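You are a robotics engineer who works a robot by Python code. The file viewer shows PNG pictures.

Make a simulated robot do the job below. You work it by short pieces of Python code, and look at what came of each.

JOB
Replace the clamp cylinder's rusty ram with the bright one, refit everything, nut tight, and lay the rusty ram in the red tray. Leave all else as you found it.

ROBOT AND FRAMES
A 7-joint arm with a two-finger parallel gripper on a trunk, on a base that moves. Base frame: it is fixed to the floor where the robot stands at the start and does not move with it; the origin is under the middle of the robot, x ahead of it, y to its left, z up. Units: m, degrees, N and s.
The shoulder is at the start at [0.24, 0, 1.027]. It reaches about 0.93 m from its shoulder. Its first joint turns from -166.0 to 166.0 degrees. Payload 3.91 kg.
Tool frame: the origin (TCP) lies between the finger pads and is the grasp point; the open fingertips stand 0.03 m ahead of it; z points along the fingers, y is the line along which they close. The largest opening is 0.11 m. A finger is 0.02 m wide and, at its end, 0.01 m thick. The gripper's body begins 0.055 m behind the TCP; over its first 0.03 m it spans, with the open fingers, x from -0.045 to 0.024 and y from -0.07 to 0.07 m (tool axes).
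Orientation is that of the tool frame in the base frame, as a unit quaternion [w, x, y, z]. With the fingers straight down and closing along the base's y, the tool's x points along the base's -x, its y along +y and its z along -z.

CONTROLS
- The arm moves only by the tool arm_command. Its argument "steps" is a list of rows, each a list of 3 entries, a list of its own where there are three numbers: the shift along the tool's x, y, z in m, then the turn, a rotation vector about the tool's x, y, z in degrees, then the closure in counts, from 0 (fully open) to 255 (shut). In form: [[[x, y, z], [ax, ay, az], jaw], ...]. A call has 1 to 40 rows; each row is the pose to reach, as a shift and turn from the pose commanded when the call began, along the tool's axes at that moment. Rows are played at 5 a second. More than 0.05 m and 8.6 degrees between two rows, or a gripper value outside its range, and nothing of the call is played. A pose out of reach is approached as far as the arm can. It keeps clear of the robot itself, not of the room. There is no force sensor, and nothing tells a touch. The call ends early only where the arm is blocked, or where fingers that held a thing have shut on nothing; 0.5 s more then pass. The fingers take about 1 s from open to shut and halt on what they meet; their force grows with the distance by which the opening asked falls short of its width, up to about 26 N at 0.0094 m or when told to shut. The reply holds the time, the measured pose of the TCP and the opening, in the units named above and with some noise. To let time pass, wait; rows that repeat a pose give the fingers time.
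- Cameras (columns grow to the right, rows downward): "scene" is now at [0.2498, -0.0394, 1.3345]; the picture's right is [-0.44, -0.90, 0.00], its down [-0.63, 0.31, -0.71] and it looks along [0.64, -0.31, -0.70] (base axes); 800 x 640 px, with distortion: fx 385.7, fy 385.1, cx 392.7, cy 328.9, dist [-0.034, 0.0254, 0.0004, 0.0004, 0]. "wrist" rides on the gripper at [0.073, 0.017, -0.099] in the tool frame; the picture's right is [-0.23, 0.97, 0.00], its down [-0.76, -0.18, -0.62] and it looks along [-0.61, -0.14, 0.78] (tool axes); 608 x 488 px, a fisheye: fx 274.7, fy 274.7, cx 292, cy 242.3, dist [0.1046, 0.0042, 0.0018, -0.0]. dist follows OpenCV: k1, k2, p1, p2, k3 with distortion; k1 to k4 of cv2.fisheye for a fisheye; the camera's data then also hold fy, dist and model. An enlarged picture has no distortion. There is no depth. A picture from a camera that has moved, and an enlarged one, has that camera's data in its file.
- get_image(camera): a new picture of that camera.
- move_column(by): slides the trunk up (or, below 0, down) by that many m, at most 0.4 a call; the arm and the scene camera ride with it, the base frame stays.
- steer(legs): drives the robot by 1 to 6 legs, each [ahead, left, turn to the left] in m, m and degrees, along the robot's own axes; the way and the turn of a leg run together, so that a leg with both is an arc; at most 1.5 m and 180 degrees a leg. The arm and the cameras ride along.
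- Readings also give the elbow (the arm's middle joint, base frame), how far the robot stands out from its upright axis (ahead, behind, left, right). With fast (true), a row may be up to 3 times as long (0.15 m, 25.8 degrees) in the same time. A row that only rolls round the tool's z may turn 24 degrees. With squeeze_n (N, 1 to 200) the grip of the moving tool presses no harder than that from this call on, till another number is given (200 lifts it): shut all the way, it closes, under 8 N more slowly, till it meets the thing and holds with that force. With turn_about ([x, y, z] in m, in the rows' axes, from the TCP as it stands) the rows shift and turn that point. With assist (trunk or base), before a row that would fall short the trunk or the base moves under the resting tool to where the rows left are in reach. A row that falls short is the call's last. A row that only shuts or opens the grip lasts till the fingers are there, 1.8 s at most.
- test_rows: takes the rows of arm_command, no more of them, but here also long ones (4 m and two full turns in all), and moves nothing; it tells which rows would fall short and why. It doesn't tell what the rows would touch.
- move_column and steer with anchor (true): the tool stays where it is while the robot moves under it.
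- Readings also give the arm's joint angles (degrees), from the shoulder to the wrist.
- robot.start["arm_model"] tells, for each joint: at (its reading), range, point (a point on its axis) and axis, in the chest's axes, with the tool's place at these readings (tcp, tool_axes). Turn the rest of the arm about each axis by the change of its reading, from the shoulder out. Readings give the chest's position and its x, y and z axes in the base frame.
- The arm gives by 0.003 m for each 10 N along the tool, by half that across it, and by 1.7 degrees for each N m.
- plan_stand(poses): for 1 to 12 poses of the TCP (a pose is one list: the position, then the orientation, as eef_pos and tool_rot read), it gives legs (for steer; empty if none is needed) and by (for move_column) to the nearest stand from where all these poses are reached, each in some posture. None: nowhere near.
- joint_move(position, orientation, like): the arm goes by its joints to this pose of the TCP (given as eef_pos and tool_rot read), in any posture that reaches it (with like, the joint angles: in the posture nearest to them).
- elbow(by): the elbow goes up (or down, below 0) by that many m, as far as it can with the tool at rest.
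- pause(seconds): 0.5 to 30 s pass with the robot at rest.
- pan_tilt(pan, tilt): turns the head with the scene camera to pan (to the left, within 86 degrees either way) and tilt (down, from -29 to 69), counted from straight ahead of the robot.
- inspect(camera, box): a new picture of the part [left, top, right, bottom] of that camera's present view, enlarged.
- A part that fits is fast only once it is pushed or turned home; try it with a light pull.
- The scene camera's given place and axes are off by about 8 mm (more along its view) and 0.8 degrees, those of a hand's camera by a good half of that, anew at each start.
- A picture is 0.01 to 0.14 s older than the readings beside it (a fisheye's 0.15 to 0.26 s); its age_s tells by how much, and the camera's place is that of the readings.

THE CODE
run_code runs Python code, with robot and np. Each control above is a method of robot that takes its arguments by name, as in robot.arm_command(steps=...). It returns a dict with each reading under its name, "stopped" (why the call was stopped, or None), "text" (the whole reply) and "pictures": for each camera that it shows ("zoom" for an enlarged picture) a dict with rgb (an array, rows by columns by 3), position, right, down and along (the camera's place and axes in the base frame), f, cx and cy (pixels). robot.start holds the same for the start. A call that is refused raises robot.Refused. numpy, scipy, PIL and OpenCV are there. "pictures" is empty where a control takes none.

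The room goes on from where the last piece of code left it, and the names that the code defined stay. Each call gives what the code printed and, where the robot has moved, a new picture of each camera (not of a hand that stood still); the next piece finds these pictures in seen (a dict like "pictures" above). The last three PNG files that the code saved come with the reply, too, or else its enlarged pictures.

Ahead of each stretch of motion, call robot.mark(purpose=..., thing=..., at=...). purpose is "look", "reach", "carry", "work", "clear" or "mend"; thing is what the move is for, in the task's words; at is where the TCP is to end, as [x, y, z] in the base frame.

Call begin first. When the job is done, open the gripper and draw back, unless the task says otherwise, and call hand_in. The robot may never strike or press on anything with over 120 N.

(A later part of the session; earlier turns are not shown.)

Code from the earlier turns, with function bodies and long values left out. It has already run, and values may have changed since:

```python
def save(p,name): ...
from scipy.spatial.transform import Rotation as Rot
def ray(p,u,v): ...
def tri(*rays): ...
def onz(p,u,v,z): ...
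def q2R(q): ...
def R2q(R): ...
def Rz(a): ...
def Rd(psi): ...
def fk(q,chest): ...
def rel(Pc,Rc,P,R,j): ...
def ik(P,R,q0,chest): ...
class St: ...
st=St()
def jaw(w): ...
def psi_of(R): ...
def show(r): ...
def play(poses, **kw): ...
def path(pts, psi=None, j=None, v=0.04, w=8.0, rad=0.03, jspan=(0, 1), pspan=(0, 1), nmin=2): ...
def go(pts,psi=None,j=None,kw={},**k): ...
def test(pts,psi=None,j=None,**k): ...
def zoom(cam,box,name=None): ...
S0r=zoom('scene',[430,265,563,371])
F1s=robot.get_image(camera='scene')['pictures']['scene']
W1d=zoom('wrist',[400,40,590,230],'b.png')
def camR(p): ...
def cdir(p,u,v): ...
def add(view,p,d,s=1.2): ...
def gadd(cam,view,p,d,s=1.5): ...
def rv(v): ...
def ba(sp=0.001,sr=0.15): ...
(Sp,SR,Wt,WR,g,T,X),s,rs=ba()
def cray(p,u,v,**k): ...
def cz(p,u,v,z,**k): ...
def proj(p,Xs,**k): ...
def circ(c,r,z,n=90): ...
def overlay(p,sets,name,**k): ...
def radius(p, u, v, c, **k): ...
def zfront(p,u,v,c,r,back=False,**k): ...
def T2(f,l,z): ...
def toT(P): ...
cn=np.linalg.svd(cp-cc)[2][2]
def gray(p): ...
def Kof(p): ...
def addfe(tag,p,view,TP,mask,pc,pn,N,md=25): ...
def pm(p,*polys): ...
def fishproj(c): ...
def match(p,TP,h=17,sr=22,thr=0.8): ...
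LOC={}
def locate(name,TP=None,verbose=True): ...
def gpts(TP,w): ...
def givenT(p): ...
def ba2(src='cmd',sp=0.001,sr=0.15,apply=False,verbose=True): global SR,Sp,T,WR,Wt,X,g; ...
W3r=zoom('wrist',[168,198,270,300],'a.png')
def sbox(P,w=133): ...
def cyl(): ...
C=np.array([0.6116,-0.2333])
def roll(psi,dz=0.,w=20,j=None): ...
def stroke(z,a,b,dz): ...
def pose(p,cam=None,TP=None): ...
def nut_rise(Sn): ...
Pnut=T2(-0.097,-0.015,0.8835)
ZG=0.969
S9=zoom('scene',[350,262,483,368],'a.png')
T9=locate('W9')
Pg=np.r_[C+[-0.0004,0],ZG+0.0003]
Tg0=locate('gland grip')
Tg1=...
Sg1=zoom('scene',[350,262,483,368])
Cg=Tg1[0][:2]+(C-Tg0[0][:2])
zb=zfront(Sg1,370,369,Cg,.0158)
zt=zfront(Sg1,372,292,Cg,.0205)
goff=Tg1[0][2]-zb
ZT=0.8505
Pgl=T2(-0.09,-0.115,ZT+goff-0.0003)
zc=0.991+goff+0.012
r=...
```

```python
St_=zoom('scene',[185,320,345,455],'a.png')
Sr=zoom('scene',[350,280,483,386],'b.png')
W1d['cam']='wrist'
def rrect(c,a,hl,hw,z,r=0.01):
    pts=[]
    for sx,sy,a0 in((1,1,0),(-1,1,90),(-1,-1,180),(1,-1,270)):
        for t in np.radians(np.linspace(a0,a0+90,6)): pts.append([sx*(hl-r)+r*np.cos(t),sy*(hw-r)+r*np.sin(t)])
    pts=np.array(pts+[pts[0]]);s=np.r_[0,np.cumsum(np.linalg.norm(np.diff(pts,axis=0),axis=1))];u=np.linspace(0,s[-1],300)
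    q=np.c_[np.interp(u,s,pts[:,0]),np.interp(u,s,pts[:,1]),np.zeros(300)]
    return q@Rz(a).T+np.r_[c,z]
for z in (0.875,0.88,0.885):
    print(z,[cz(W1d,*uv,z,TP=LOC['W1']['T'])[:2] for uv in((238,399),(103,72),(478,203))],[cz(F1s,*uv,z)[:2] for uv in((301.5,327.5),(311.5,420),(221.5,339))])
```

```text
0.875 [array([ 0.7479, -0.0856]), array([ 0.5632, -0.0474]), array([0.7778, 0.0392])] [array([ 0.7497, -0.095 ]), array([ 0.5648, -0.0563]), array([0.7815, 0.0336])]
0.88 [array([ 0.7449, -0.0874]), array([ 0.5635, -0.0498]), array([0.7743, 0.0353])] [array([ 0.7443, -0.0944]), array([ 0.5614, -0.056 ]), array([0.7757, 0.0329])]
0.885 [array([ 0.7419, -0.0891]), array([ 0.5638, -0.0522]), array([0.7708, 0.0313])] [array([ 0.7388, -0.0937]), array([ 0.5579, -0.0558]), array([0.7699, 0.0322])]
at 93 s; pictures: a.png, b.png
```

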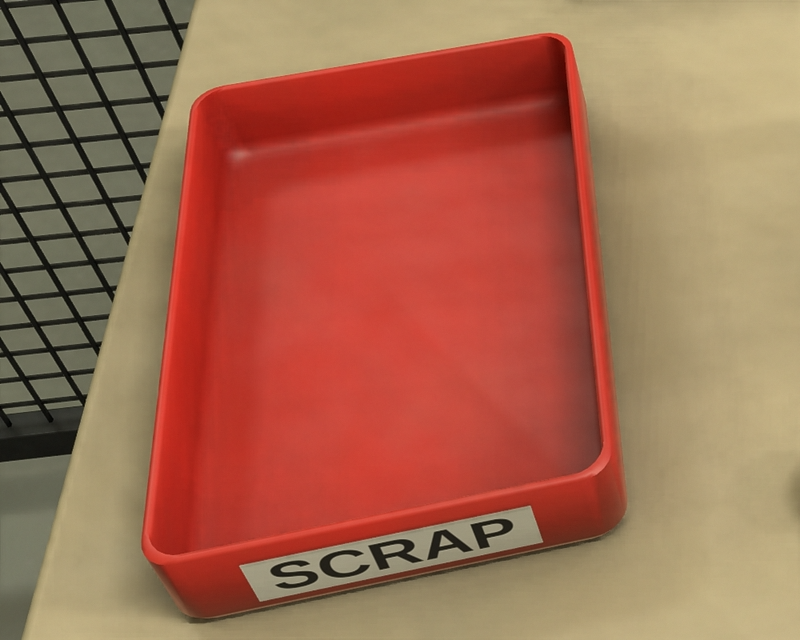

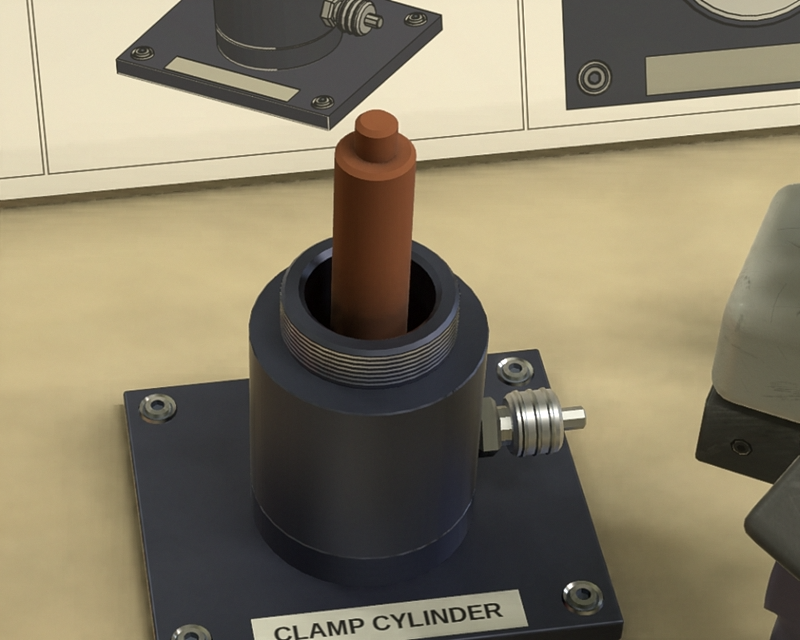

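```python
E={n:[cz(St_,*uv,0.881)[:2] for uv in uvs] for n,uvs in dict(left=[(189,120),(144,530)],right=[(574,60),(610,440)],rear=[(230,85),(530,35)],front=[(185,562),(570,481)]).items()}
d=(E['left'][0]-E['left'][1])+(E['right'][0]-E['right'][1]);ta=np.degrees(np.arctan2(d[1],d[0]));d/=np.linalg.norm(d);n_=np.array([-d[1],d[0]])
f1,f0=np.mean(E['rear'],0)@d,np.mean(E['front'],0)@d;l1,l0=np.mean(E['left'],0)@n_,np.mean(E['right'],0)@n_
TC=d*(f1+f0)/2+n_*(l1+l0)/2;print('tray',TC,ta,f1-f0,l1-l0)
def Ry(a): return Rot.from_euler('y',a,degrees=True).as_matrix()
GZ=0.024
def grasp(alpha,th):
    R=Rd(alpha-180)@Ry(th);return np.r_[C,0.965]-R[:,2]*GZ,R
def lay(beta,th,shift=0.012,dz=0):
    R=Rd(beta)@Ry(th-92);a=np.array([np.cos(np.radians(beta)),np.sin(np.radians(beta))])
    G=np.r_[TC+d*shift-a*0.04,ZT+0.003+0.013+dz];return G-R[:,2]*GZ,R
for th,alpha,beta in((45,110,-35),(45,110,-25),(50,110,-30),(50,90,-25),(55,100,-20),(55,100,-12)):
    Pg_,Rg_=grasp(alpha,th);Pl,Rl=lay(beta,th)
    ps=[(st.P+[0,0,0.12],st.R),(Pg_-Rg_[:,2]*0.06,Rg_),(Pg_,Rg_),(Pg_+[0,0,0.09],Rg_),(Pl+[0,0,0.08],Rl),(Pl,Rl),(Pl-Rl[:,2]*0.03+[0,0,0.06],Rl)]
    print(th,alpha,beta,'piston dir',Rl@Rg_.T@[0,0,-1],'wrist',Pl-Rl[:,2]*.205,robot.test_rows(steps=[rel(st.P,st.R,P,R,100) for P,R in ps])['text'])
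```

```text
tray [ 0.6678 -0.0101] -12.017440327378516 0.19047841118912312 0.1300613968049853
45 110 -35 piston dir [ 0.8187 -0.5732  0.0349] wrist [0.5095 0.1064 1.0227] every row is in reach
45 110 -25 piston dir [ 0.9058 -0.4224  0.0349] wrist [0.4915 0.0751 1.0227] would fall short: row 6, 7 (row 6: joint 4 at its end (1 is at the shoulder); short by 0.076 m and 0.0 degrees; the last pose is in reach with the trunk moved by -0.05 m; with assist the robot looks for a place from which the rows are in reach)
50 110 -30 piston dir [ 0.8655 -0.4997  0.0349] wrist [0.5122 0.084  1.0367] every row is in reach
50 90 -25 piston dir [ 0.9058 -0.4224  0.0349] wrist [0.5044 0.069  1.0367] every row is in reach
55 100 -20 piston dir [ 0.9391 -0.3418  0.0349] wrist [0.5124 0.0482 1.0494] every row is in reach
55 100 -12 piston dir [ 0.9776 -0.2078  0.0349] wrist [0.5056 0.0243 1.0494] would fall short: row 6, 7 (row 6: joint 4 at its end (1 is at the shoulder); short by 0.028 m and 0.0 degrees; the last pose is in reach with the trunk moved by -0.05 m; with assist the robot looks for a place from which the rows are in reach)
at 93 s; pictures: scene, wrist
```

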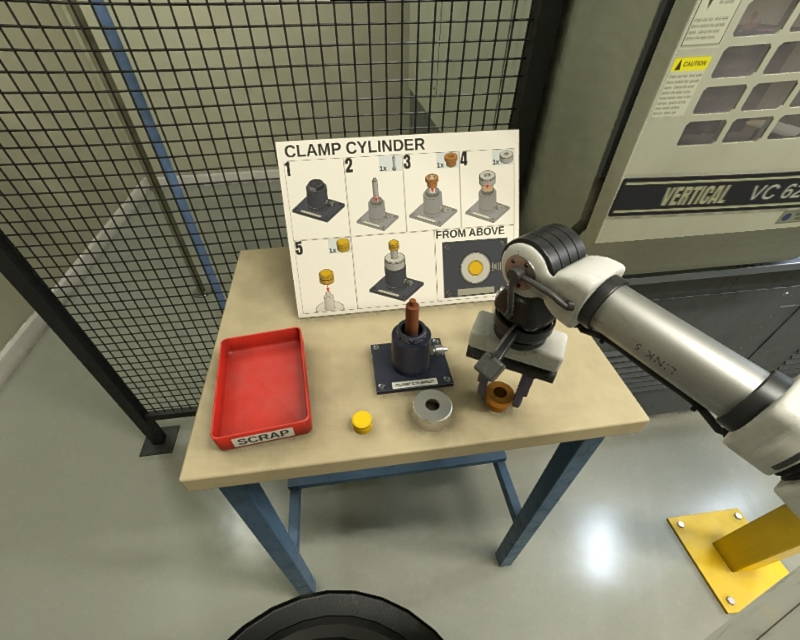

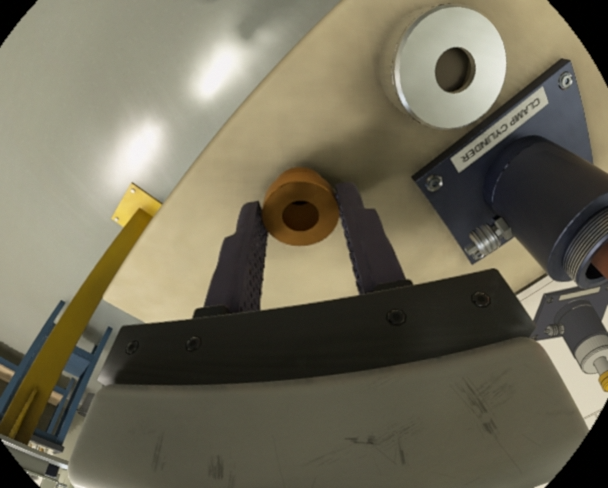

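```python
def path2(pts,R=None,j=None,v=0.04,w=8.0,rad=0.03,jspan=(0,1),pspan=(0,1),P0=None,Rs=None):
    sv=(st.P,st.R,st.psi)
    if P0 is not None: st.P=np.array(P0);st.R=Rs
    try:
        R=st.R if R is None else R;rvv=Rot.from_matrix(st.R.T@R).as_rotvec();ang=np.degrees(np.linalg.norm(rvv));st.psi=0.
        poses,_=path(pts,ang,j,v=v,w=w,rad=rad,jspan=jspan,pspan=pspan)
        return [(P,st.R@rv(rvv*(psi_of(Rr)%360 if psi_of(Rr)<-1e-6 else psi_of(Rr))/max(ang,1e-9)),jj) for P,Rr,jj in poses]
    finally: st.P,st.R,st.psi=sv
def boxes(w):
    h=w/2
    return dict(f1=([-.011,h,-.055],[.011,h+.018,.03]),f2=([-.011,-h-.018,-.055],[.011,-h,.03]),body=([-.026,-.075,-.12],[.026,.075,-.055]),bump=([-.047,-.02,-.11],[0,.02,-.055]),cam=([.055,-.005,-.14],[.115,.045,-.075]),wrist=([-.055,-.055,-.26],[.055,.055,-.12]))
def clear(poses,obst):
    out={}
    for i,(P,R,j) in enumerate(poses):
        for on,O in obst.items():
            L=(O-P)@R
            for bn,(a,b) in boxes(max(0.11*(1-j/255),0.018)).items():
                dd=np.linalg.norm(np.maximum(np.maximum(np.array(a)-L,L-np.array(b)),0),axis=1).min()
                if on not in out or dd<out[on][0]: out[on]=(round(float(dd),4),bn,i)
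    return out
B=tri(cray(S0r,440.5,141),cray(W3r,220,531,TP=LOC['W3']['T']))[0];print('bright',B)
def col(c,r,z0,z1): return np.vstack([circ(c,r,z,24) for z in np.linspace(z0,z1,14)])
cu=np.cross(cn,X['cardBR']-X['cardBL']);cu/=np.linalg.norm(cu);cu*=np.sign(cu[2])
card=np.array([X['cardBL']+a*(X['cardBR']-X['cardBL'])+b*cu for a in np.linspace(0,1,40) for b in np.linspace(0,.3,30)])
tray=np.vstack([rrect(TC,ta,.095,.065,z) for z in(.86,.87,.881)])
table=np.array([T2(a,b,ZT) for a in np.linspace(-.147,.3,90) for b in np.linspace(-.33,.33,130)])
OB=dict(bright=col(B,.0095,.85,.971),cyl=np.vstack([col(C,.03,.86,.924),col(C,.0225,.924,.937)]),card=card,tray=tray,gland=col(Pgl,.0205,.86,.879),nut=col(Pnut,.0285,.85,.878),table=table)
Pgr,Rgr=grasp(100,50);Pl,Rl=lay(-32,50)
pre=Pgr-Rgr[:,2]*0.015+[0,0,0.045]
pa=path2([st.P+[0,0,0.11],pre+[-0.01,-0.005,0.015],Pgr],Rgr,jaw(0.044),rad=[0.06,0.03],pspan=(0.15,0.88),jspan=(0.3,0.7),v=0.035)
print(len(pa),clear(pa,dict(OB,rusty=col(C,.0095,.93,.99))))
print(robot.test_rows(steps=[rel(st.P,st.R,*p) for p in pa])['text'])
print(clear([(Pl,Rl,jaw(0.04))],OB))
ramL=np.vstack([col(C,.0095,.882,.981),col(C,.016,.869,.882),col(C,.005,.981,.99)]);ramT=(ramL-Pgr)@Rgr
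q=Pl+ramT@Rl.T;print('ram in tray',((q[:,:2]-TC)@d).min(),((q[:,:2]-TC)@d).max(),((q[:,:2]-TC)@n_).min(),((q[:,:2]-TC)@n_).max(),q[:,2].min())
```

```text
bright [ 0.5963 -0.3808  0.9703]
13 {'bright': (0.0383, 'bump', 12), 'cyl': (0.0157, 'f2', 12), 'card': (0.1007, 'wrist', 12), 'tray': (0.165, 'f1', 12), 'gland': (0.0, 'f1', 0), 'nut': (0.0441, 'f1', 0), 'table': (0.0244, 'f2', 0), 'rusty': (0.0093, 'f1', 10)}
every row is in reach
{'bright': (0.3346, 'body', 0), 'cyl': (0.1702, 'body', 0), 'card': (0.1778, 'f2', 0), 'tray': (0.0058, 'f1', 0), 'gland': (0.2778, 'body', 0), 'nut': (0.174, 'body', 0), 'table': (0.0042, 'f1', 0)}
ram in tray -0.05078893338423736 0.07006633070664811 -0.034080020817641034 0.02801799816713521 0.8534672527351406
at 93 s; pictures: scene, wrist
```

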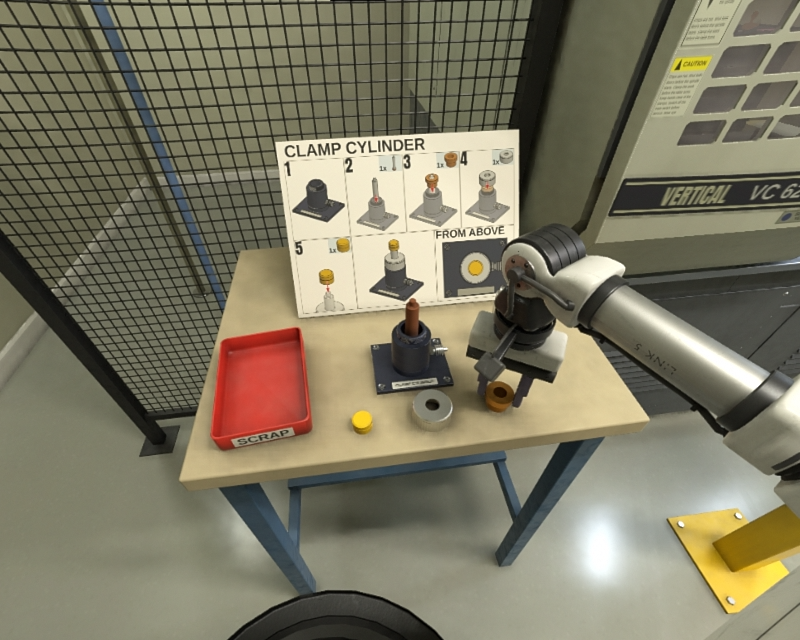

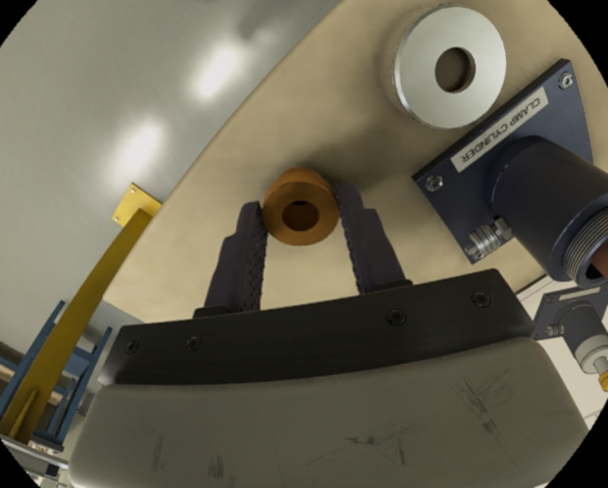

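```python
robot.mark(purpose='clear',thing='bronze gland',at=list(Pgl))
play([(st.P,st.R,jaw(0.058))])
Wgrel=zoom('wrist',[214,120,384,310])
robot.mark(purpose='reach',thing='rusty ram',at=list(Pgr))
pa=path2([st.P+[0,0,0.11],pre+[-0.01,-0.005,0.015],Pgr],Rgr,jaw(0.05),rad=[0.06,0.03],pspan=(0.15,0.88),jspan=(0.3,0.7),v=0.03)
print(clear(pa,dict(OB,rusty=col(C,.0095,.93,.99))))
r=play(pa);print(r['elbow'])
S10=zoom('scene',[350,262,483,368],'a.png');W10=zoom('wrist',[214,120,384,310],'b.png')
T10=locate('W10')
overlay(W10,[circ(C,.0095,.979,40),circ(C,.005,.989,24),circ(C,.0222,.936),circ(C,.03,.924)],'b.png')
print(proj(S10,gpts((st.P,st.R),.05)))
```

```text
t 93.4 stop None pos [ 0.4883 -0.3149  0.8976] err mm [-2.2 -0.  -1.9] roterr [ 0.16 -0.2   0.2 ] w 0.0576 q [113.7, 96.5, -81.4, 122.4, -79.7, 93.5, -120.7] chest [0.1406, -0.0013, 1.0278]
{'bright': (0.0383, 'bump', 12), 'cyl': (0.0159, 'f2', 12), 'card': (0.1007, 'wrist', 12), 'tray': (0.164, 'f1', 12), 'gland': (0.0085, 'f2', 0), 'nut': (0.0305, 'f1', 0), 'table': (0.0244, 'f2', 0), 'rusty': (0.0123, 'f1', 10)}
t 96.5 stop None pos [ 0.6136 -0.2514  0.9816] err mm [-1.2  0.   1.2] roterr [-0.05  0.17  0.19] w 0.051 q [88.4, 99.1, -87.3, 85.2, -31.4, 102.1, -95.6] chest [0.1406, -0.0013, 1.0274]
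[0.2836, -0.3544, 1.0865]
W10 n 21 / 21 {'p': 3, 'b': 0, 'l': 15, 'r': 0, 't': 3} rms 0.69 dP mm [ 1.09 -1.44  1.09] dR [0.32 0.4  0.1 ] sd [0.19 0.18 0.19] | given [-1.1  2.4 -0.4] [0.09 0.07 0.16]
[[ 438.0181 -118.0933]
 [ 494.4501  -79.4032]
 [ 643.039    22.4703]
 [ 709.3352   67.9234]
 [ 273.7758  257.7263]
 [ 404.5241  375.0115]
 [ 313.847   283.7522]
 [ 443.1418  399.188 ]]
at 96 s; pictures: scene, wrist, a.png, b.png
```

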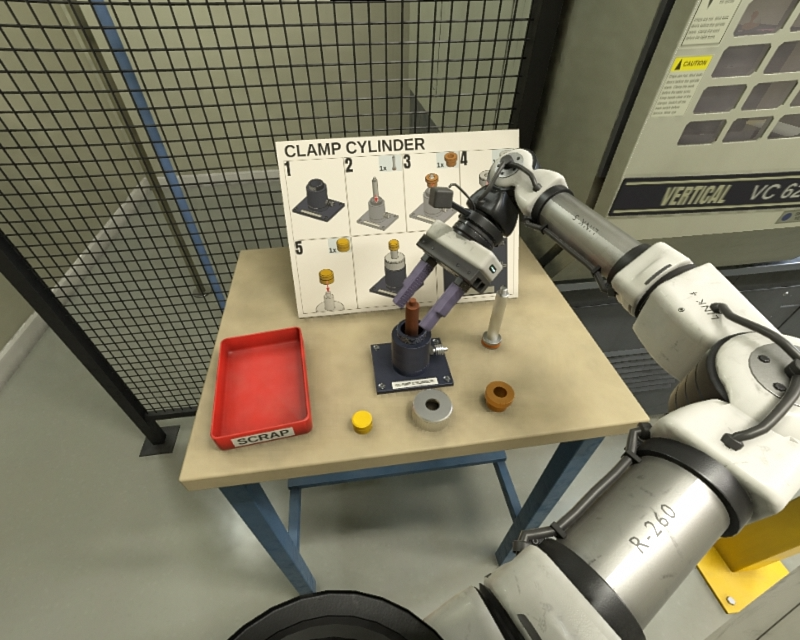

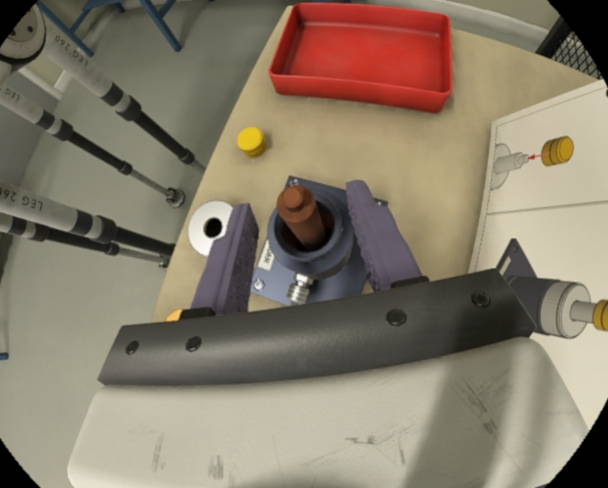

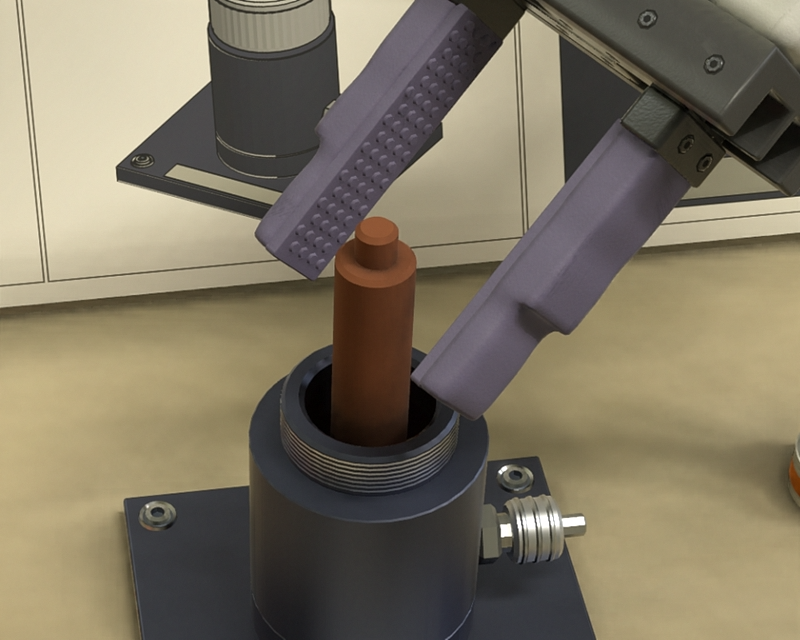

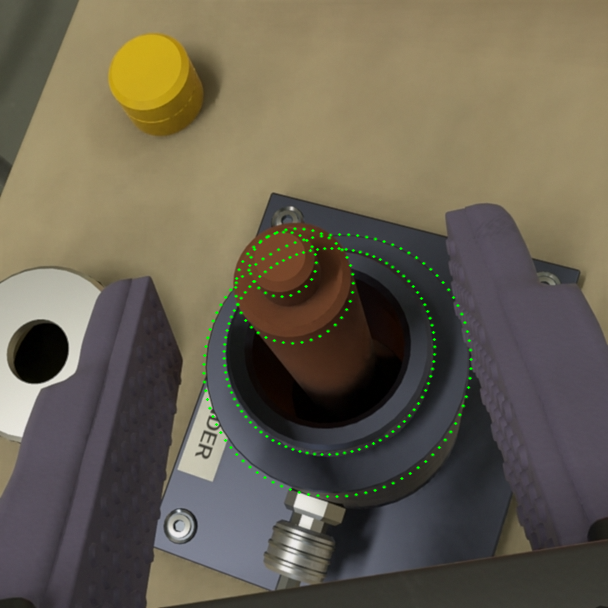

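```python
gadd('S','W10',S10,dict(C=(648,18.5),D=(714,64)),1)
Pq=Pgr+[-0.0005,0.0012,0]
robot.mark(purpose='work',thing='rusty ram',at=list(Pq+[0,0,0.088]))
r=play([(Pq,Rgr,jaw(0.034)),(Pq,Rgr,255)])
Wr0=zoom('wrist',[214,120,384,310],'c.png');Tr0=locate('ram grip')
if 0.015<r['width']<0.021:
    r=play(path2([Pq+[0,0,0.088]],v=0.014))
    Sr1=zoom('scene',[330,215,500,351],'a.png');Wr1=zoom('wrist',[214,120,384,310],'b.png');Tr1=locate('ram up')
```

```text
t 97.8 stop None pos [ 0.6133 -0.2504  0.9823] err mm [-1.  -0.2  1.9] roterr [-0.04  0.02  0.13] w 0.0183 q [88.6, 99.0, -87.2, 85.6, -31.4, 101.9, -95.5] chest [0.1406, -0.0013, 1.0274]
ram grip n 18 / 18 {'p': 0, 'b': 0, 'l': 15, 'r': 0, 't': 3} rms 0.77 dP mm [ 0.56 -0.7   0.16] dR [ 0.07  0.14 -0.04] sd [0.26 0.51 0.64] | given [ 0.2  3.1 -0.1] [0.09 0.02 0.14]
t 99.9 stop None pos [ 0.6142 -0.2502  1.0682] err mm [-0.1  0.  -0.2] roterr [-0.3   0.1   0.09] w 0.0182 q [87.1, 105.2, -81.7, 80.3, -25.1, 107.9, -91.2] chest [0.1407, -0.0013, 1.0278]
ram up n 20 / 21 {'p': 0, 'b': 0, 'l': 20, 'r': 0, 't': 0} rms 0.68 dP mm [ 0.4  -1.69 -1.1 ] dR [-0.11  0.14  0.  ] sd [0.72 1.04 0.7 ] | given [-2.1  1.4 -1.3] [-0.04  0.06  0.23]
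at 100 s; pictures: scene, wrist, c.png, a.png, b.png
```

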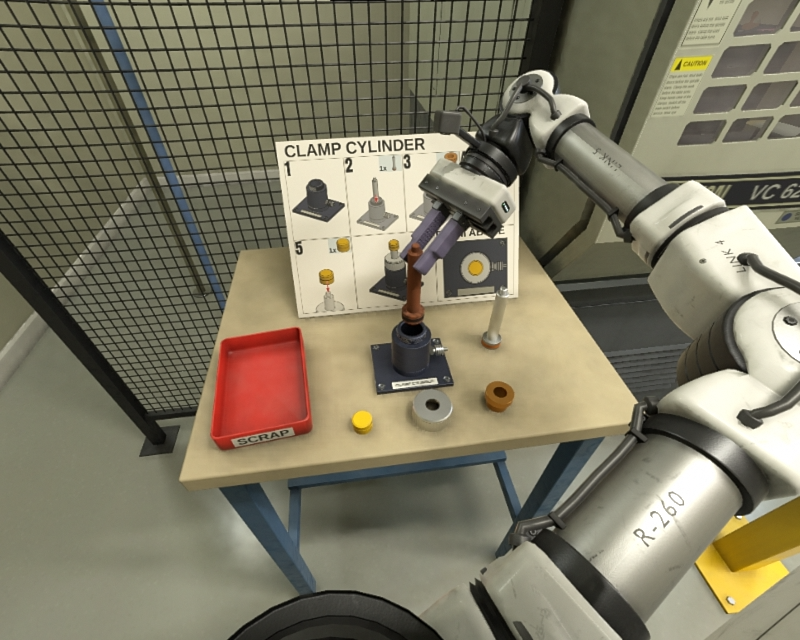

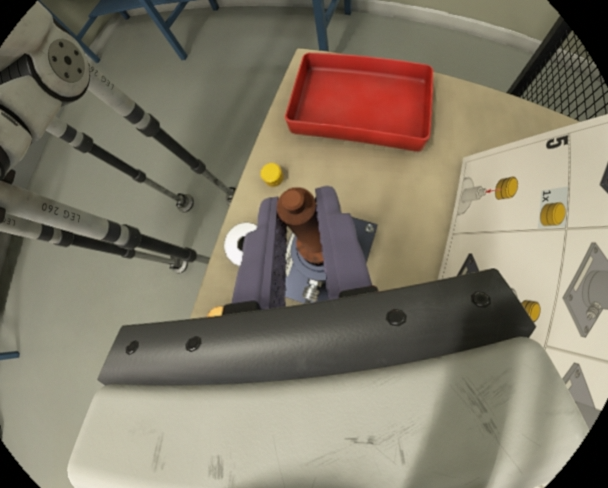

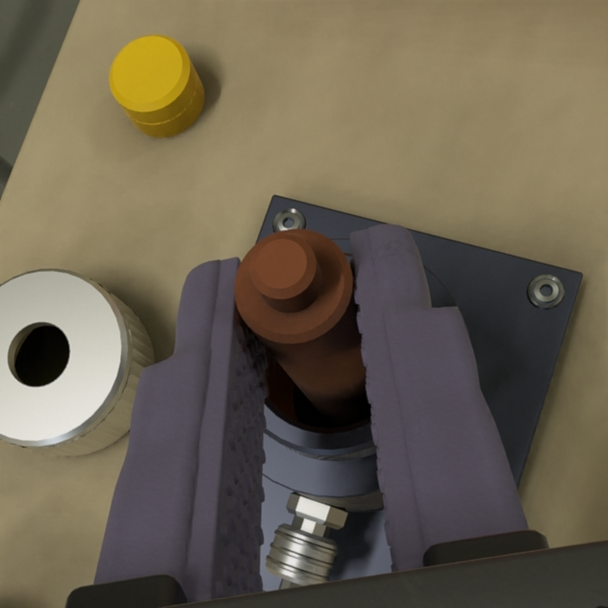

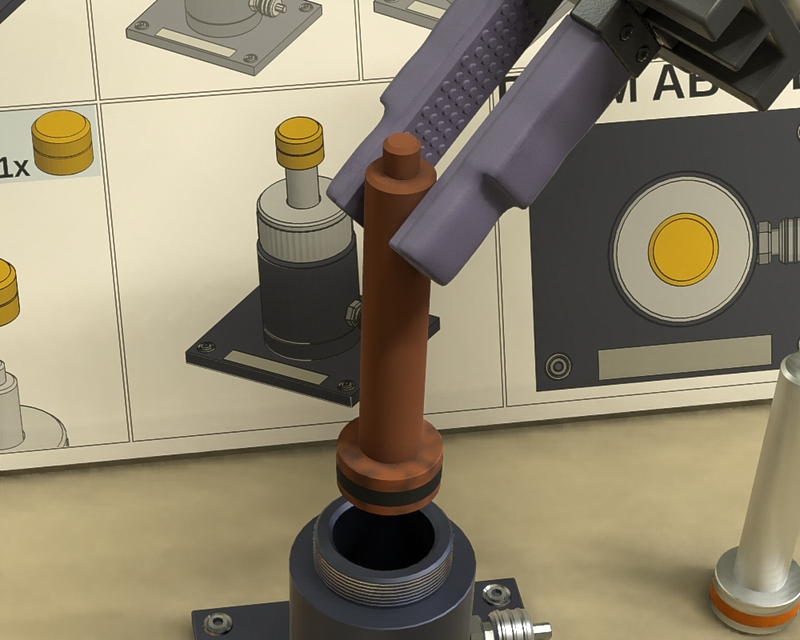

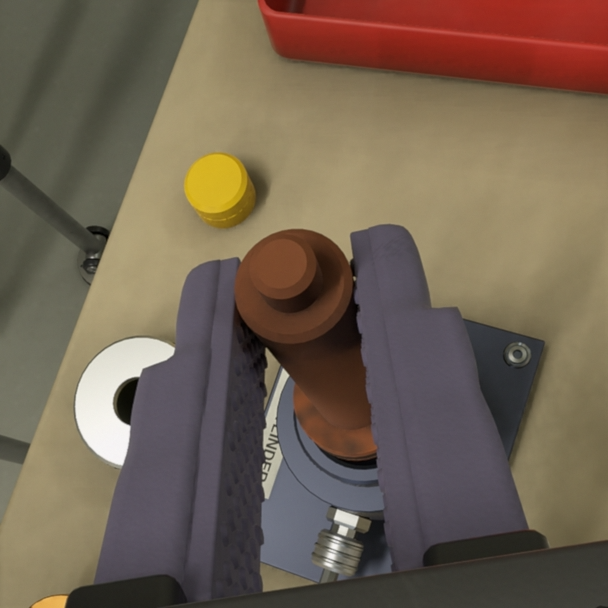

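```python
print('piston',radius(Sr1,337,455,C),radius(Sr1,443,455,C),'bottom',zfront(Sr1,388,515,C,.0156),'top',radius(Sr1,402,144,C))
Pl,Rl=lay(-32,50);Pl=Pl-np.r_[n_,0]*0.005+np.r_[d,0]*0.003
pa=path2([[0.62,-0.10,1.06],Pl+[0,0,0.10],Pl+[0,0,0.035]],Rl,rad=[0.07,0.04],pspan=(0.08,0.88),v=0.03,w=7.5)
print(len(pa),clear(pa,OB))
from scipy.spatial import cKDTree
for on,O in OB.items(): print(on,min(cKDTree(O).query(P+ramT@R.T)[0].min() for P,R,j in pa).round(3),end='; ')
t=robot.test_rows(steps=[rel(st.P,st.R,*p) for p in pa+[(Pl,Rl,255)]])['text'];print(t)
if 'every row' in t:
    robot.mark(purpose='carry',thing='rusty ram',at=list(Pl))
    r=play(pa);print(r['elbow'])
    Sr2=zoom('scene',[185,300,385,460],'a.png');Wr2=zoom('wrist',[214,120,384,310],'b.png')
    overlay(Sr2,[st.P+ramT[::5]@st.R.T],'c.png')
```

```text
piston (-0.0149, 0.9672) (0.0171, 0.9689) bottom 0.9572 top (0.001, 1.0759)
20 {'bright': (0.1094, 'bump', 0), 'cyl': (0.1003, 'f2', 3), 'card': (0.1467, 'wrist', 0), 'tray': (0.0308, 'f1', 19), 'gland': (0.1916, 'f2', 0), 'nut': (0.164, 'f2', 4), 'table': (0.0392, 'f2', 19)}
bright 0.128; cyl 0.017; card 0.095; tray 0.026; gland 0.137; nut 0.094; table 0.038; every row is in reach
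t 104.4 stop None pos [0.6334 0.0114 0.9173] err mm [-0.4 -0.2 -2. ] roterr [0.06 0.33 0.04] w 0.0182 q [56.7, 112.0, -88.1, 143.4, -111.6, 94.5, -59.2] chest [0.1407, -0.0013, 1.0277]
[0.4551, -0.2584, 1.1624]
at 104 s; pictures: scene, wrist, a.png, b.png, c.png
```

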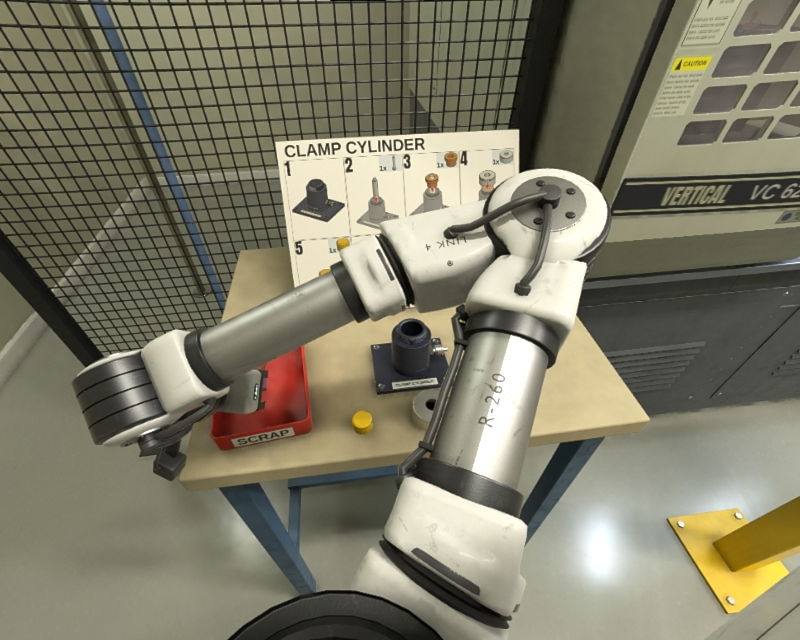

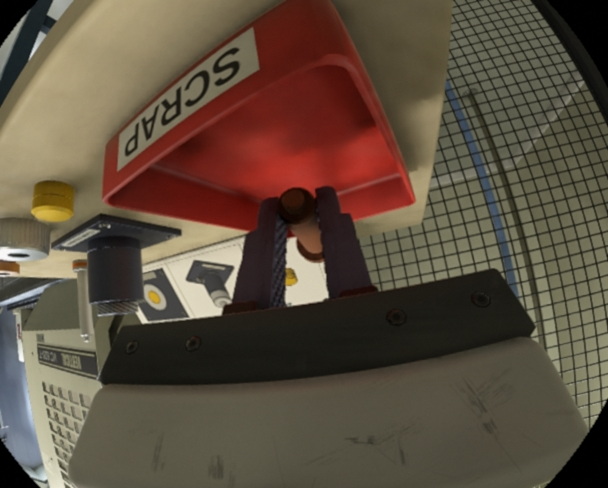

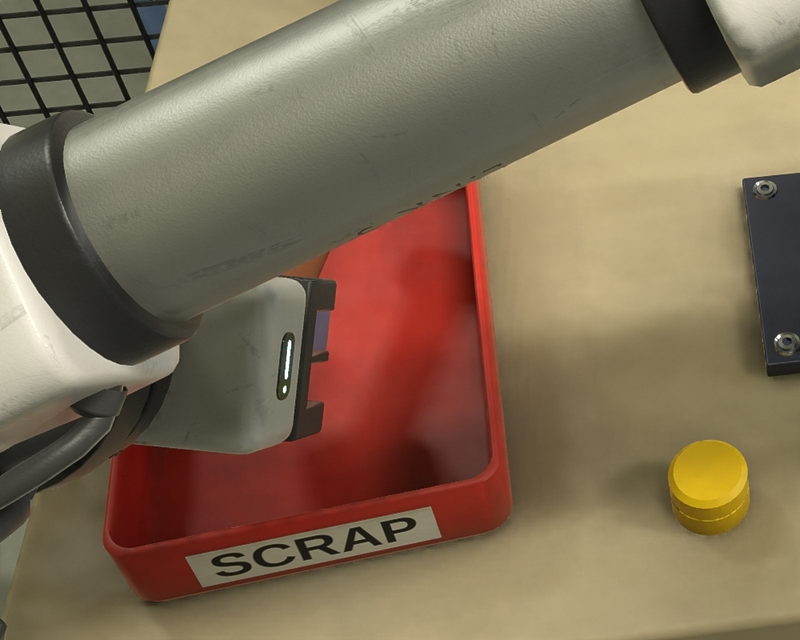

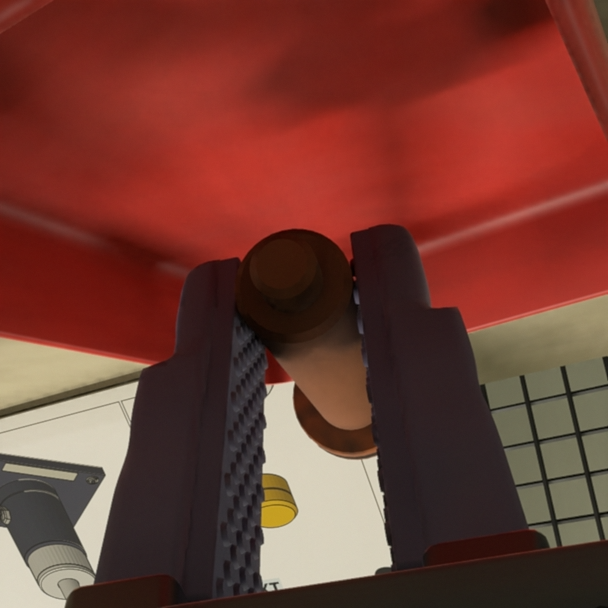

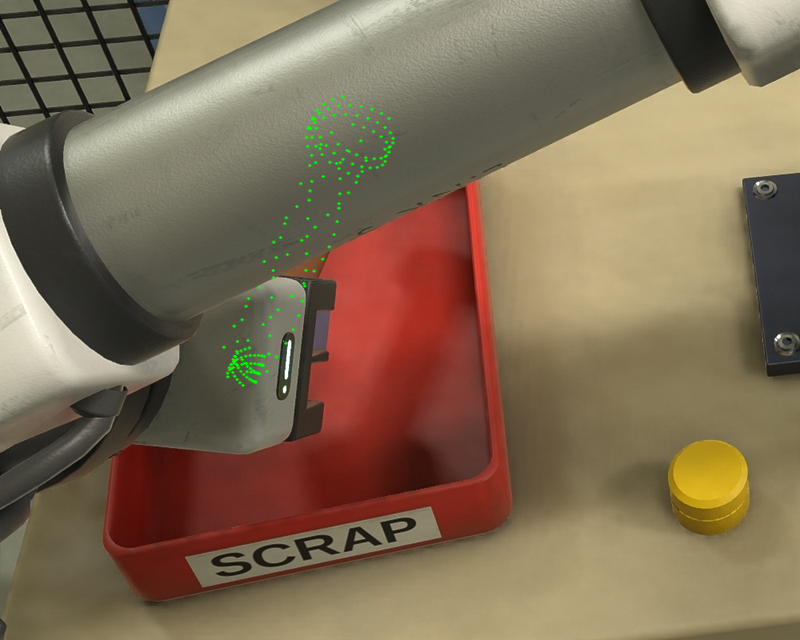

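```python
r=play(path2([Pl+[0,0,0.0005]],v=0.012))
Wr3=zoom('wrist',[214,120,384,310],'b.png');zoom('scene',[185,300,385,460],'a.png');
```

```text
t 106.1 stop None pos [0.634  0.012  0.8845] err mm [ 0.2  0.4 -0.3] roterr [-0.01  0.08  0.04] w 0.0182 q [54.5, 110.3, -94.8, 143.9, -117.3, 93.7, -55.9] chest [0.1408, -0.0013, 1.0277]
at 106 s; pictures: scene, wrist, b.png, a.png
```

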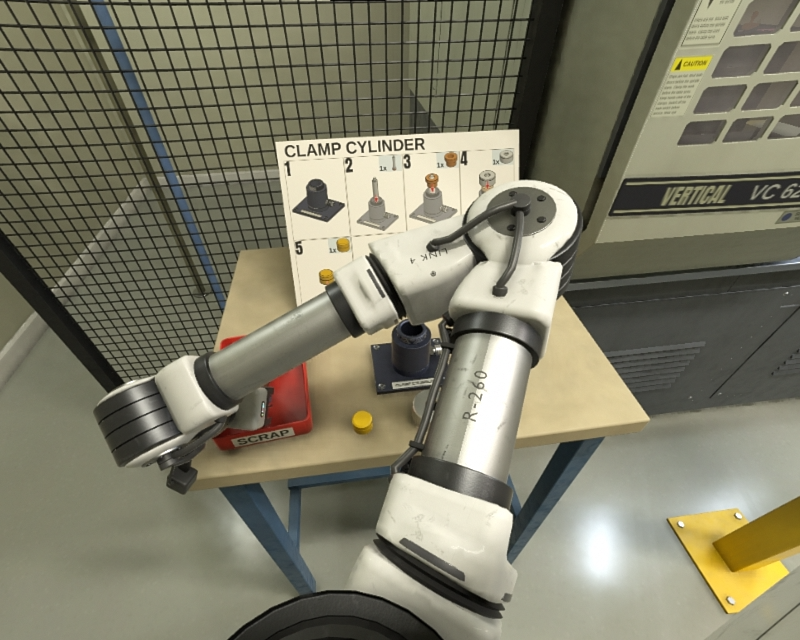

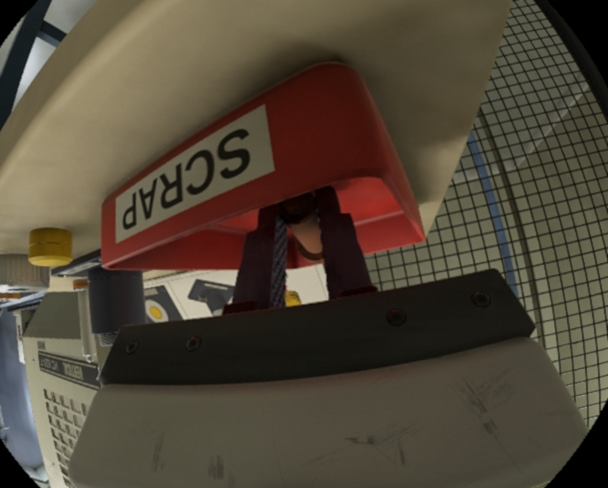

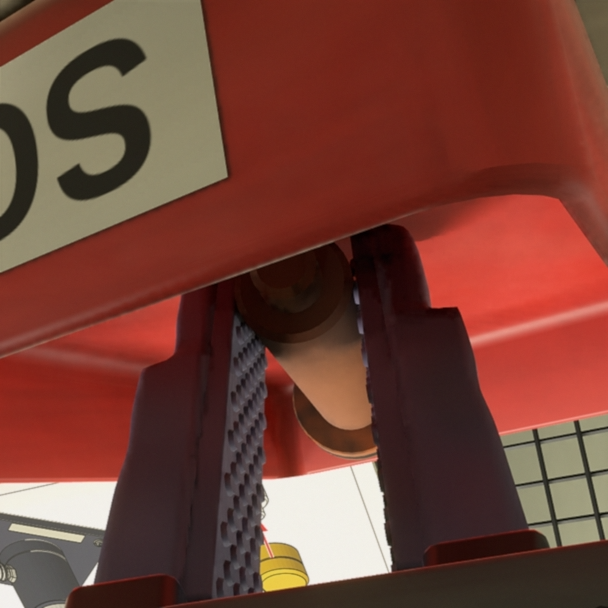

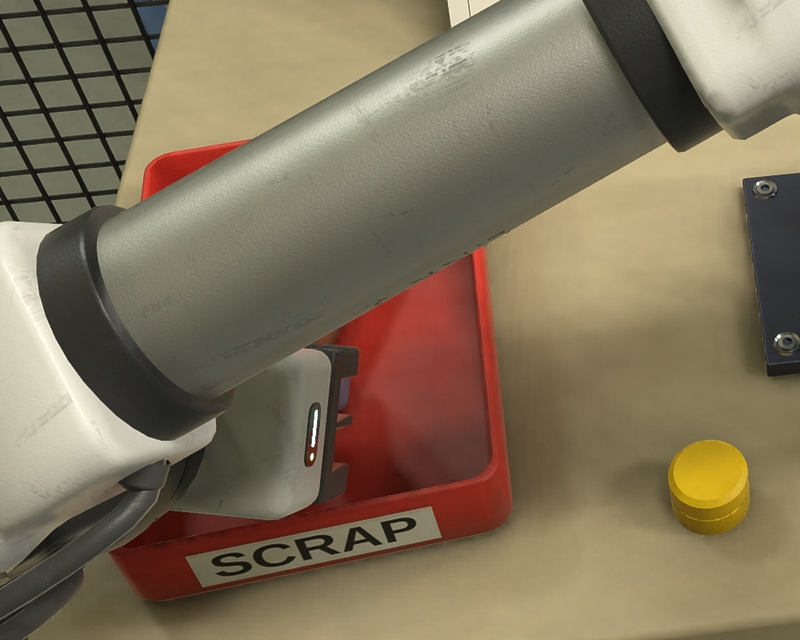

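```python
for k in ('ram up','ram grip'): LOC.pop(k,None)
ba2('cmd',.001,.2,apply=True)
C=(X['cap'][:2]+(X['bFR']+X['bRL'])[:2]/2)/2
B=tri(cray(S0r,440.5,141),cray(W3r,220,531,TP=LOC['W3']['T']))[0];print('C',C,'bright',B)
ZB=B[2]-0.0113
robot.mark(purpose='clear',thing='rusty ram',at=list(st.P+[0,0,0.06]))
play([(st.P,st.R,jaw(0.032))])
zoom('wrist',[214,120,384,310],'c.png')
pa=path2([st.P+[0,0,0.12],[0.61,-0.2,1.045],[*B[:2],1.04],[*B[:2],ZB]],Rd(-50),jaw(0.05),rad=[0.06,0.08,0.03],pspan=(0.15,0.7),jspan=(0.25,0.5),v=0.038)
print(len(pa),clear(pa,OB))
t=robot.test_rows(steps=[rel(st.P,st.R,*p) for p in pa])['text'];print(t)
if 'every row' in t:
    robot.mark(purpose='reach',thing='bright ram',at=[*B[:2],ZB])
    r=play(pa);st.psi=-50
    S11=zoom('scene',[435,245,568,351],'a.png');W11=zoom('wrist',[214,120,384,310],'b.png')
    T11=locate('W11');print(proj(S11,gpts(T11,.05)))
```

```text
cmd cost 55.7 977 scene [ 2.6892  6.4556 -4.0521] [ 0.6728 -0.7157 -0.2589] wrist [ 4.507  -3.0885 -0.0836] [ 0.1053 -0.1931  0.1969] g [ 0.0231  0.0459  0.0252 -0.0635  0.0095  0.0555]
   W2 [-0.33 -0.05  0.86] [ 0.11 -0.4  -0.02]
   W0 [-0.29 -0.24  0.06] [0.03 0.03 0.01]
   W1 [-1.03  1.46 -0.76] [0.11 0.05 0.11]
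   cap grip [0.03 0.16 0.76] [-0.21 -0.05 -0.01]
   W3 [ 0.13  0.04 -0.57] [-0.18  0.07 -0.01]
   W4 [ 0.06 -0.89  0.45] [-0.01  0.07  0.21]
   W8 [-0.74 -0.14 -5.4 ] [-0.15 -0.02 -0.03]
   W9 [ 0.75  0.23 -0.13] [ 0.08  0.05 -0.16]
   gland grip [ 0.33  0.28 -0.4 ] [ 0.04 -0.02 -0.19]
   gland up [0.95 0.21 0.33] [ 0.05  0.03 -0.21]
   W10 [ 0.04 -1.03  0.76] [0.09 0.06 0.1 ]
   cap [ 0.6111 -0.2333  1.001 ] centre [ 0.6115 -0.2333  0.8588] 0.1191 0.099 [np.float64(0.8583), np.float64(0.8586), np.float64(0.859)]
C [ 0.6113 -0.2333] bright [ 0.5962 -0.3809  0.9705]
t 106.8 stop None pos [0.6341 0.0118 0.8846] err mm [ 0.3  0.2 -0.2] roterr [-0.01  0.08  0.04] w 0.0321 q [54.5, 110.3, -94.8, 143.9, -117.2, 93.7, -56.0] chest [0.1406, -0.0013, 1.0277]
18 {'bright': (0.0154, 'f1', 17), 'cyl': (0.0715, 'f2', 8), 'card': (0.1036, 'f1', 17), 'tray': (0.0165, 'f1', 0), 'gland': (0.1006, 'f2', 17), 'nut': (0.1335, 'f2', 8), 'table': (0.012, 'f1', 0)}
every row is in reach
t 110.8 stop None pos [ 0.5942 -0.3806  0.9571] err mm [-2.   0.3 -2.1] roterr [-0.1  -0.21 -0.16] w 0.0504 q [96.0, 101.4, -80.6, 95.3, -77.7, 98.0, -128.7] chest [0.1406, -0.0013, 1.0276]
W11 n 16 / 16 {'p': 7, 'b': 0, 'l': 4, 'r': 5, 't': 0} rms 0.34 dP mm [-1.15 -0.25  0.52] dR [-0.02 -0.2  -0.11] sd [0.43 0.39 0.23] | given [-1.4  2.3 -4.1] [-0.02 -0.11 -0.1 ]
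[[241.7127  91.6418]
 [328.5001 112.3582]
 [548.2008 164.8015]
 [642.3004 187.2634]
 [280.0582 379.9946]
 [472.5983 433.1138]
 [298.5941 337.8679]
 [487.683  388.8483]]
at 111 s; pictures: scene, wrist, c.png, a.png, b.png
```

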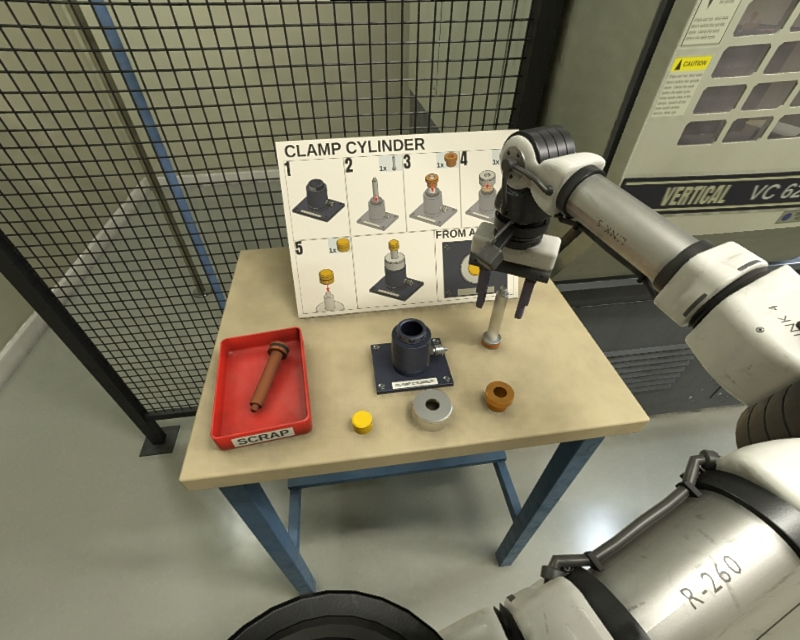

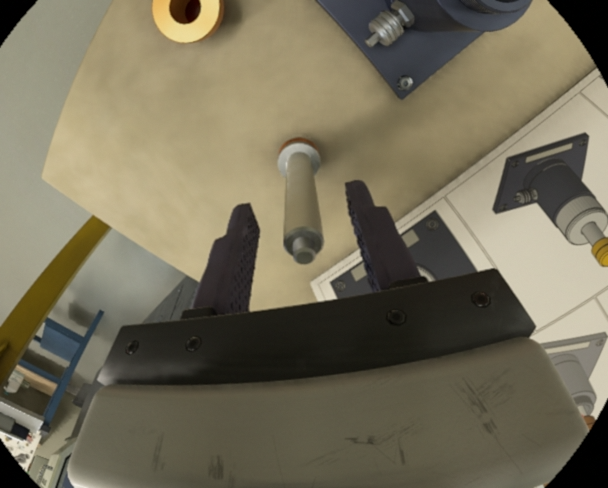

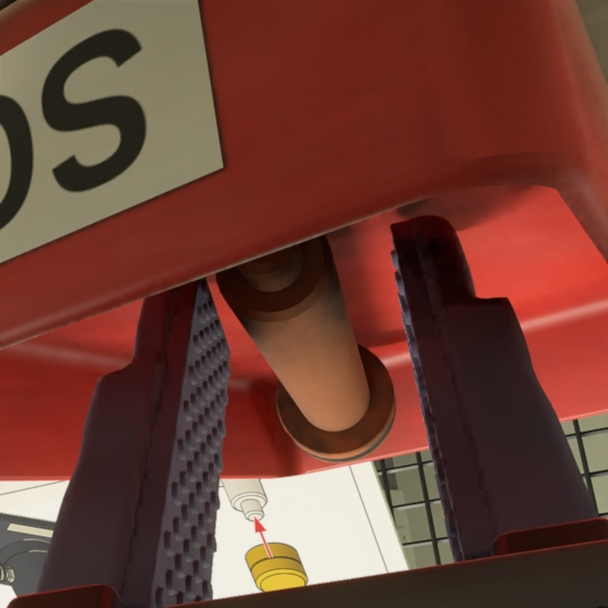

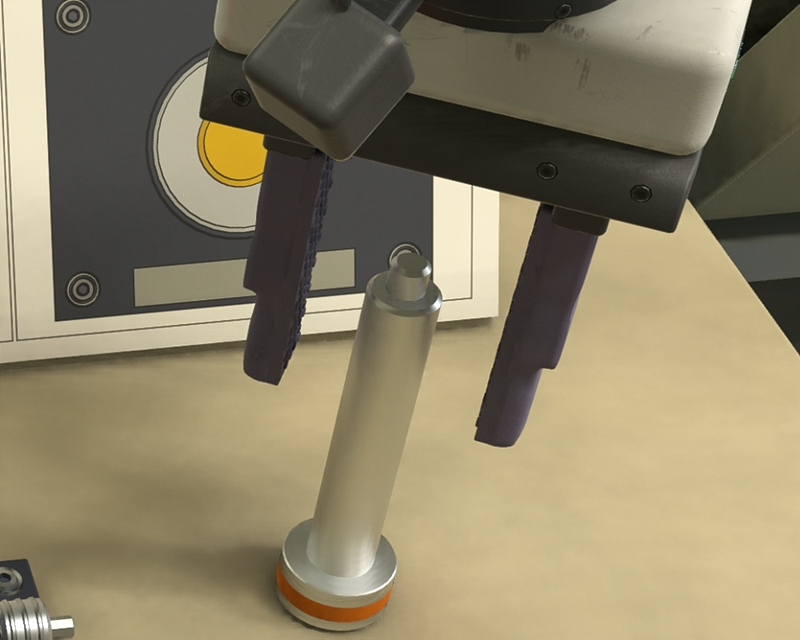

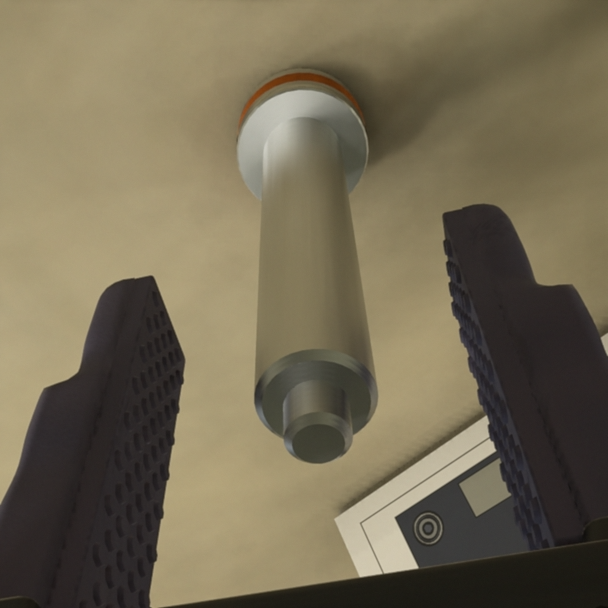

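```python
I=(np.zeros(3),np.eye(3))
def tz(p,u,v,z): return cz(p,u,v,z,TP=I)
a=tz(W11,318,443,-0.0113);b=tz(W11,302.5,148,0.0955);print(a,b)
off=(a*0.8+b*0.2)[:2];print(off)
Pb=st.P+st.R@np.r_[np.clip(off,-.0015,.0015),0]
r=play([(Pb,st.R,jaw(0.036)),(Pb,st.R,jaw(0.026)),(Pb,st.R,255)])
Wb0=zoom('wrist',[214,120,384,310],'c.png');Tb0=locate('bright grip')
ZI=ZB+0.0195   # TCP height with the ram on the bore's bottom
zh=ZB+(0.937-ZT)+0.007
if 0.016<r['width']<0.021:
    robot.mark(purpose='carry',thing='bright ram',at=[*C,ZI])
    Ph=np.r_[C+[-0.0004,0],zh]
    r=go([[*Pb[:2],zh+0.022],[*Ph[:2],zh+0.022],Ph],psi=-40,rad=[0.05,0.02],v=0.028,pspan=(0.2,0.8))
    Sb1=zoom('scene',[350,262,483,368],'a.png');Wb1=zoom('wrist',[249,105,351,207],'b.png');Tb1=locate('bright hover');Wb1w=zoom('wrist',[214,120,384,310])
```

```text
[-0.      0.0008 -0.0113] [0.0005 0.0009 0.0955]
[0.0001 0.0008]
t 112.4 stop None pos [ 0.5947 -0.3797  0.9602] err mm [-2.1  0.6  1. ] roterr [-0.1  -0.21 -0.16] w 0.0187 q [95.9, 101.5, -80.5, 95.3, -77.6, 98.0, -128.6] chest [0.1406, -0.0013, 1.0276]
bright grip n 16 / 16 {'p': 7, 'b': 0, 'l': 4, 'r': 5, 't': 0} rms 0.31 dP mm [-1.56  0.15  0.23] dR [-0.04 -0.3  -0.14] sd [0.43 0.4  0.23] | given [-2.3  2.4 -2.4] [ 0.01 -0.08 -0.07]
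t 115.2 stop None pos [ 0.6119 -0.2331  1.0502] err mm [ 1.   0.2 -2.5] roterr [-0.19 -0.18 -0.35] w 0.0187 q [89.7, 110.7, -70.4, 105.1, -64.5, 102.0, -118.1] chest [0.1401, -0.0002, 1.0274]
bright hover n 35 / 36 {'p': 12, 'b': 3, 'l': 19, 'r': 1, 't': 0} rms 0.25 dP mm [0.2  0.39 0.41] dR [-0.02 -0.19 -0.13] sd [0.41 0.24 0.34] | given [-0.3  2.4 -3.5] [-0.06 -0.18 -0.07]
at 115 s; pictures: scene, wrist, c.png, a.png, b.png
```

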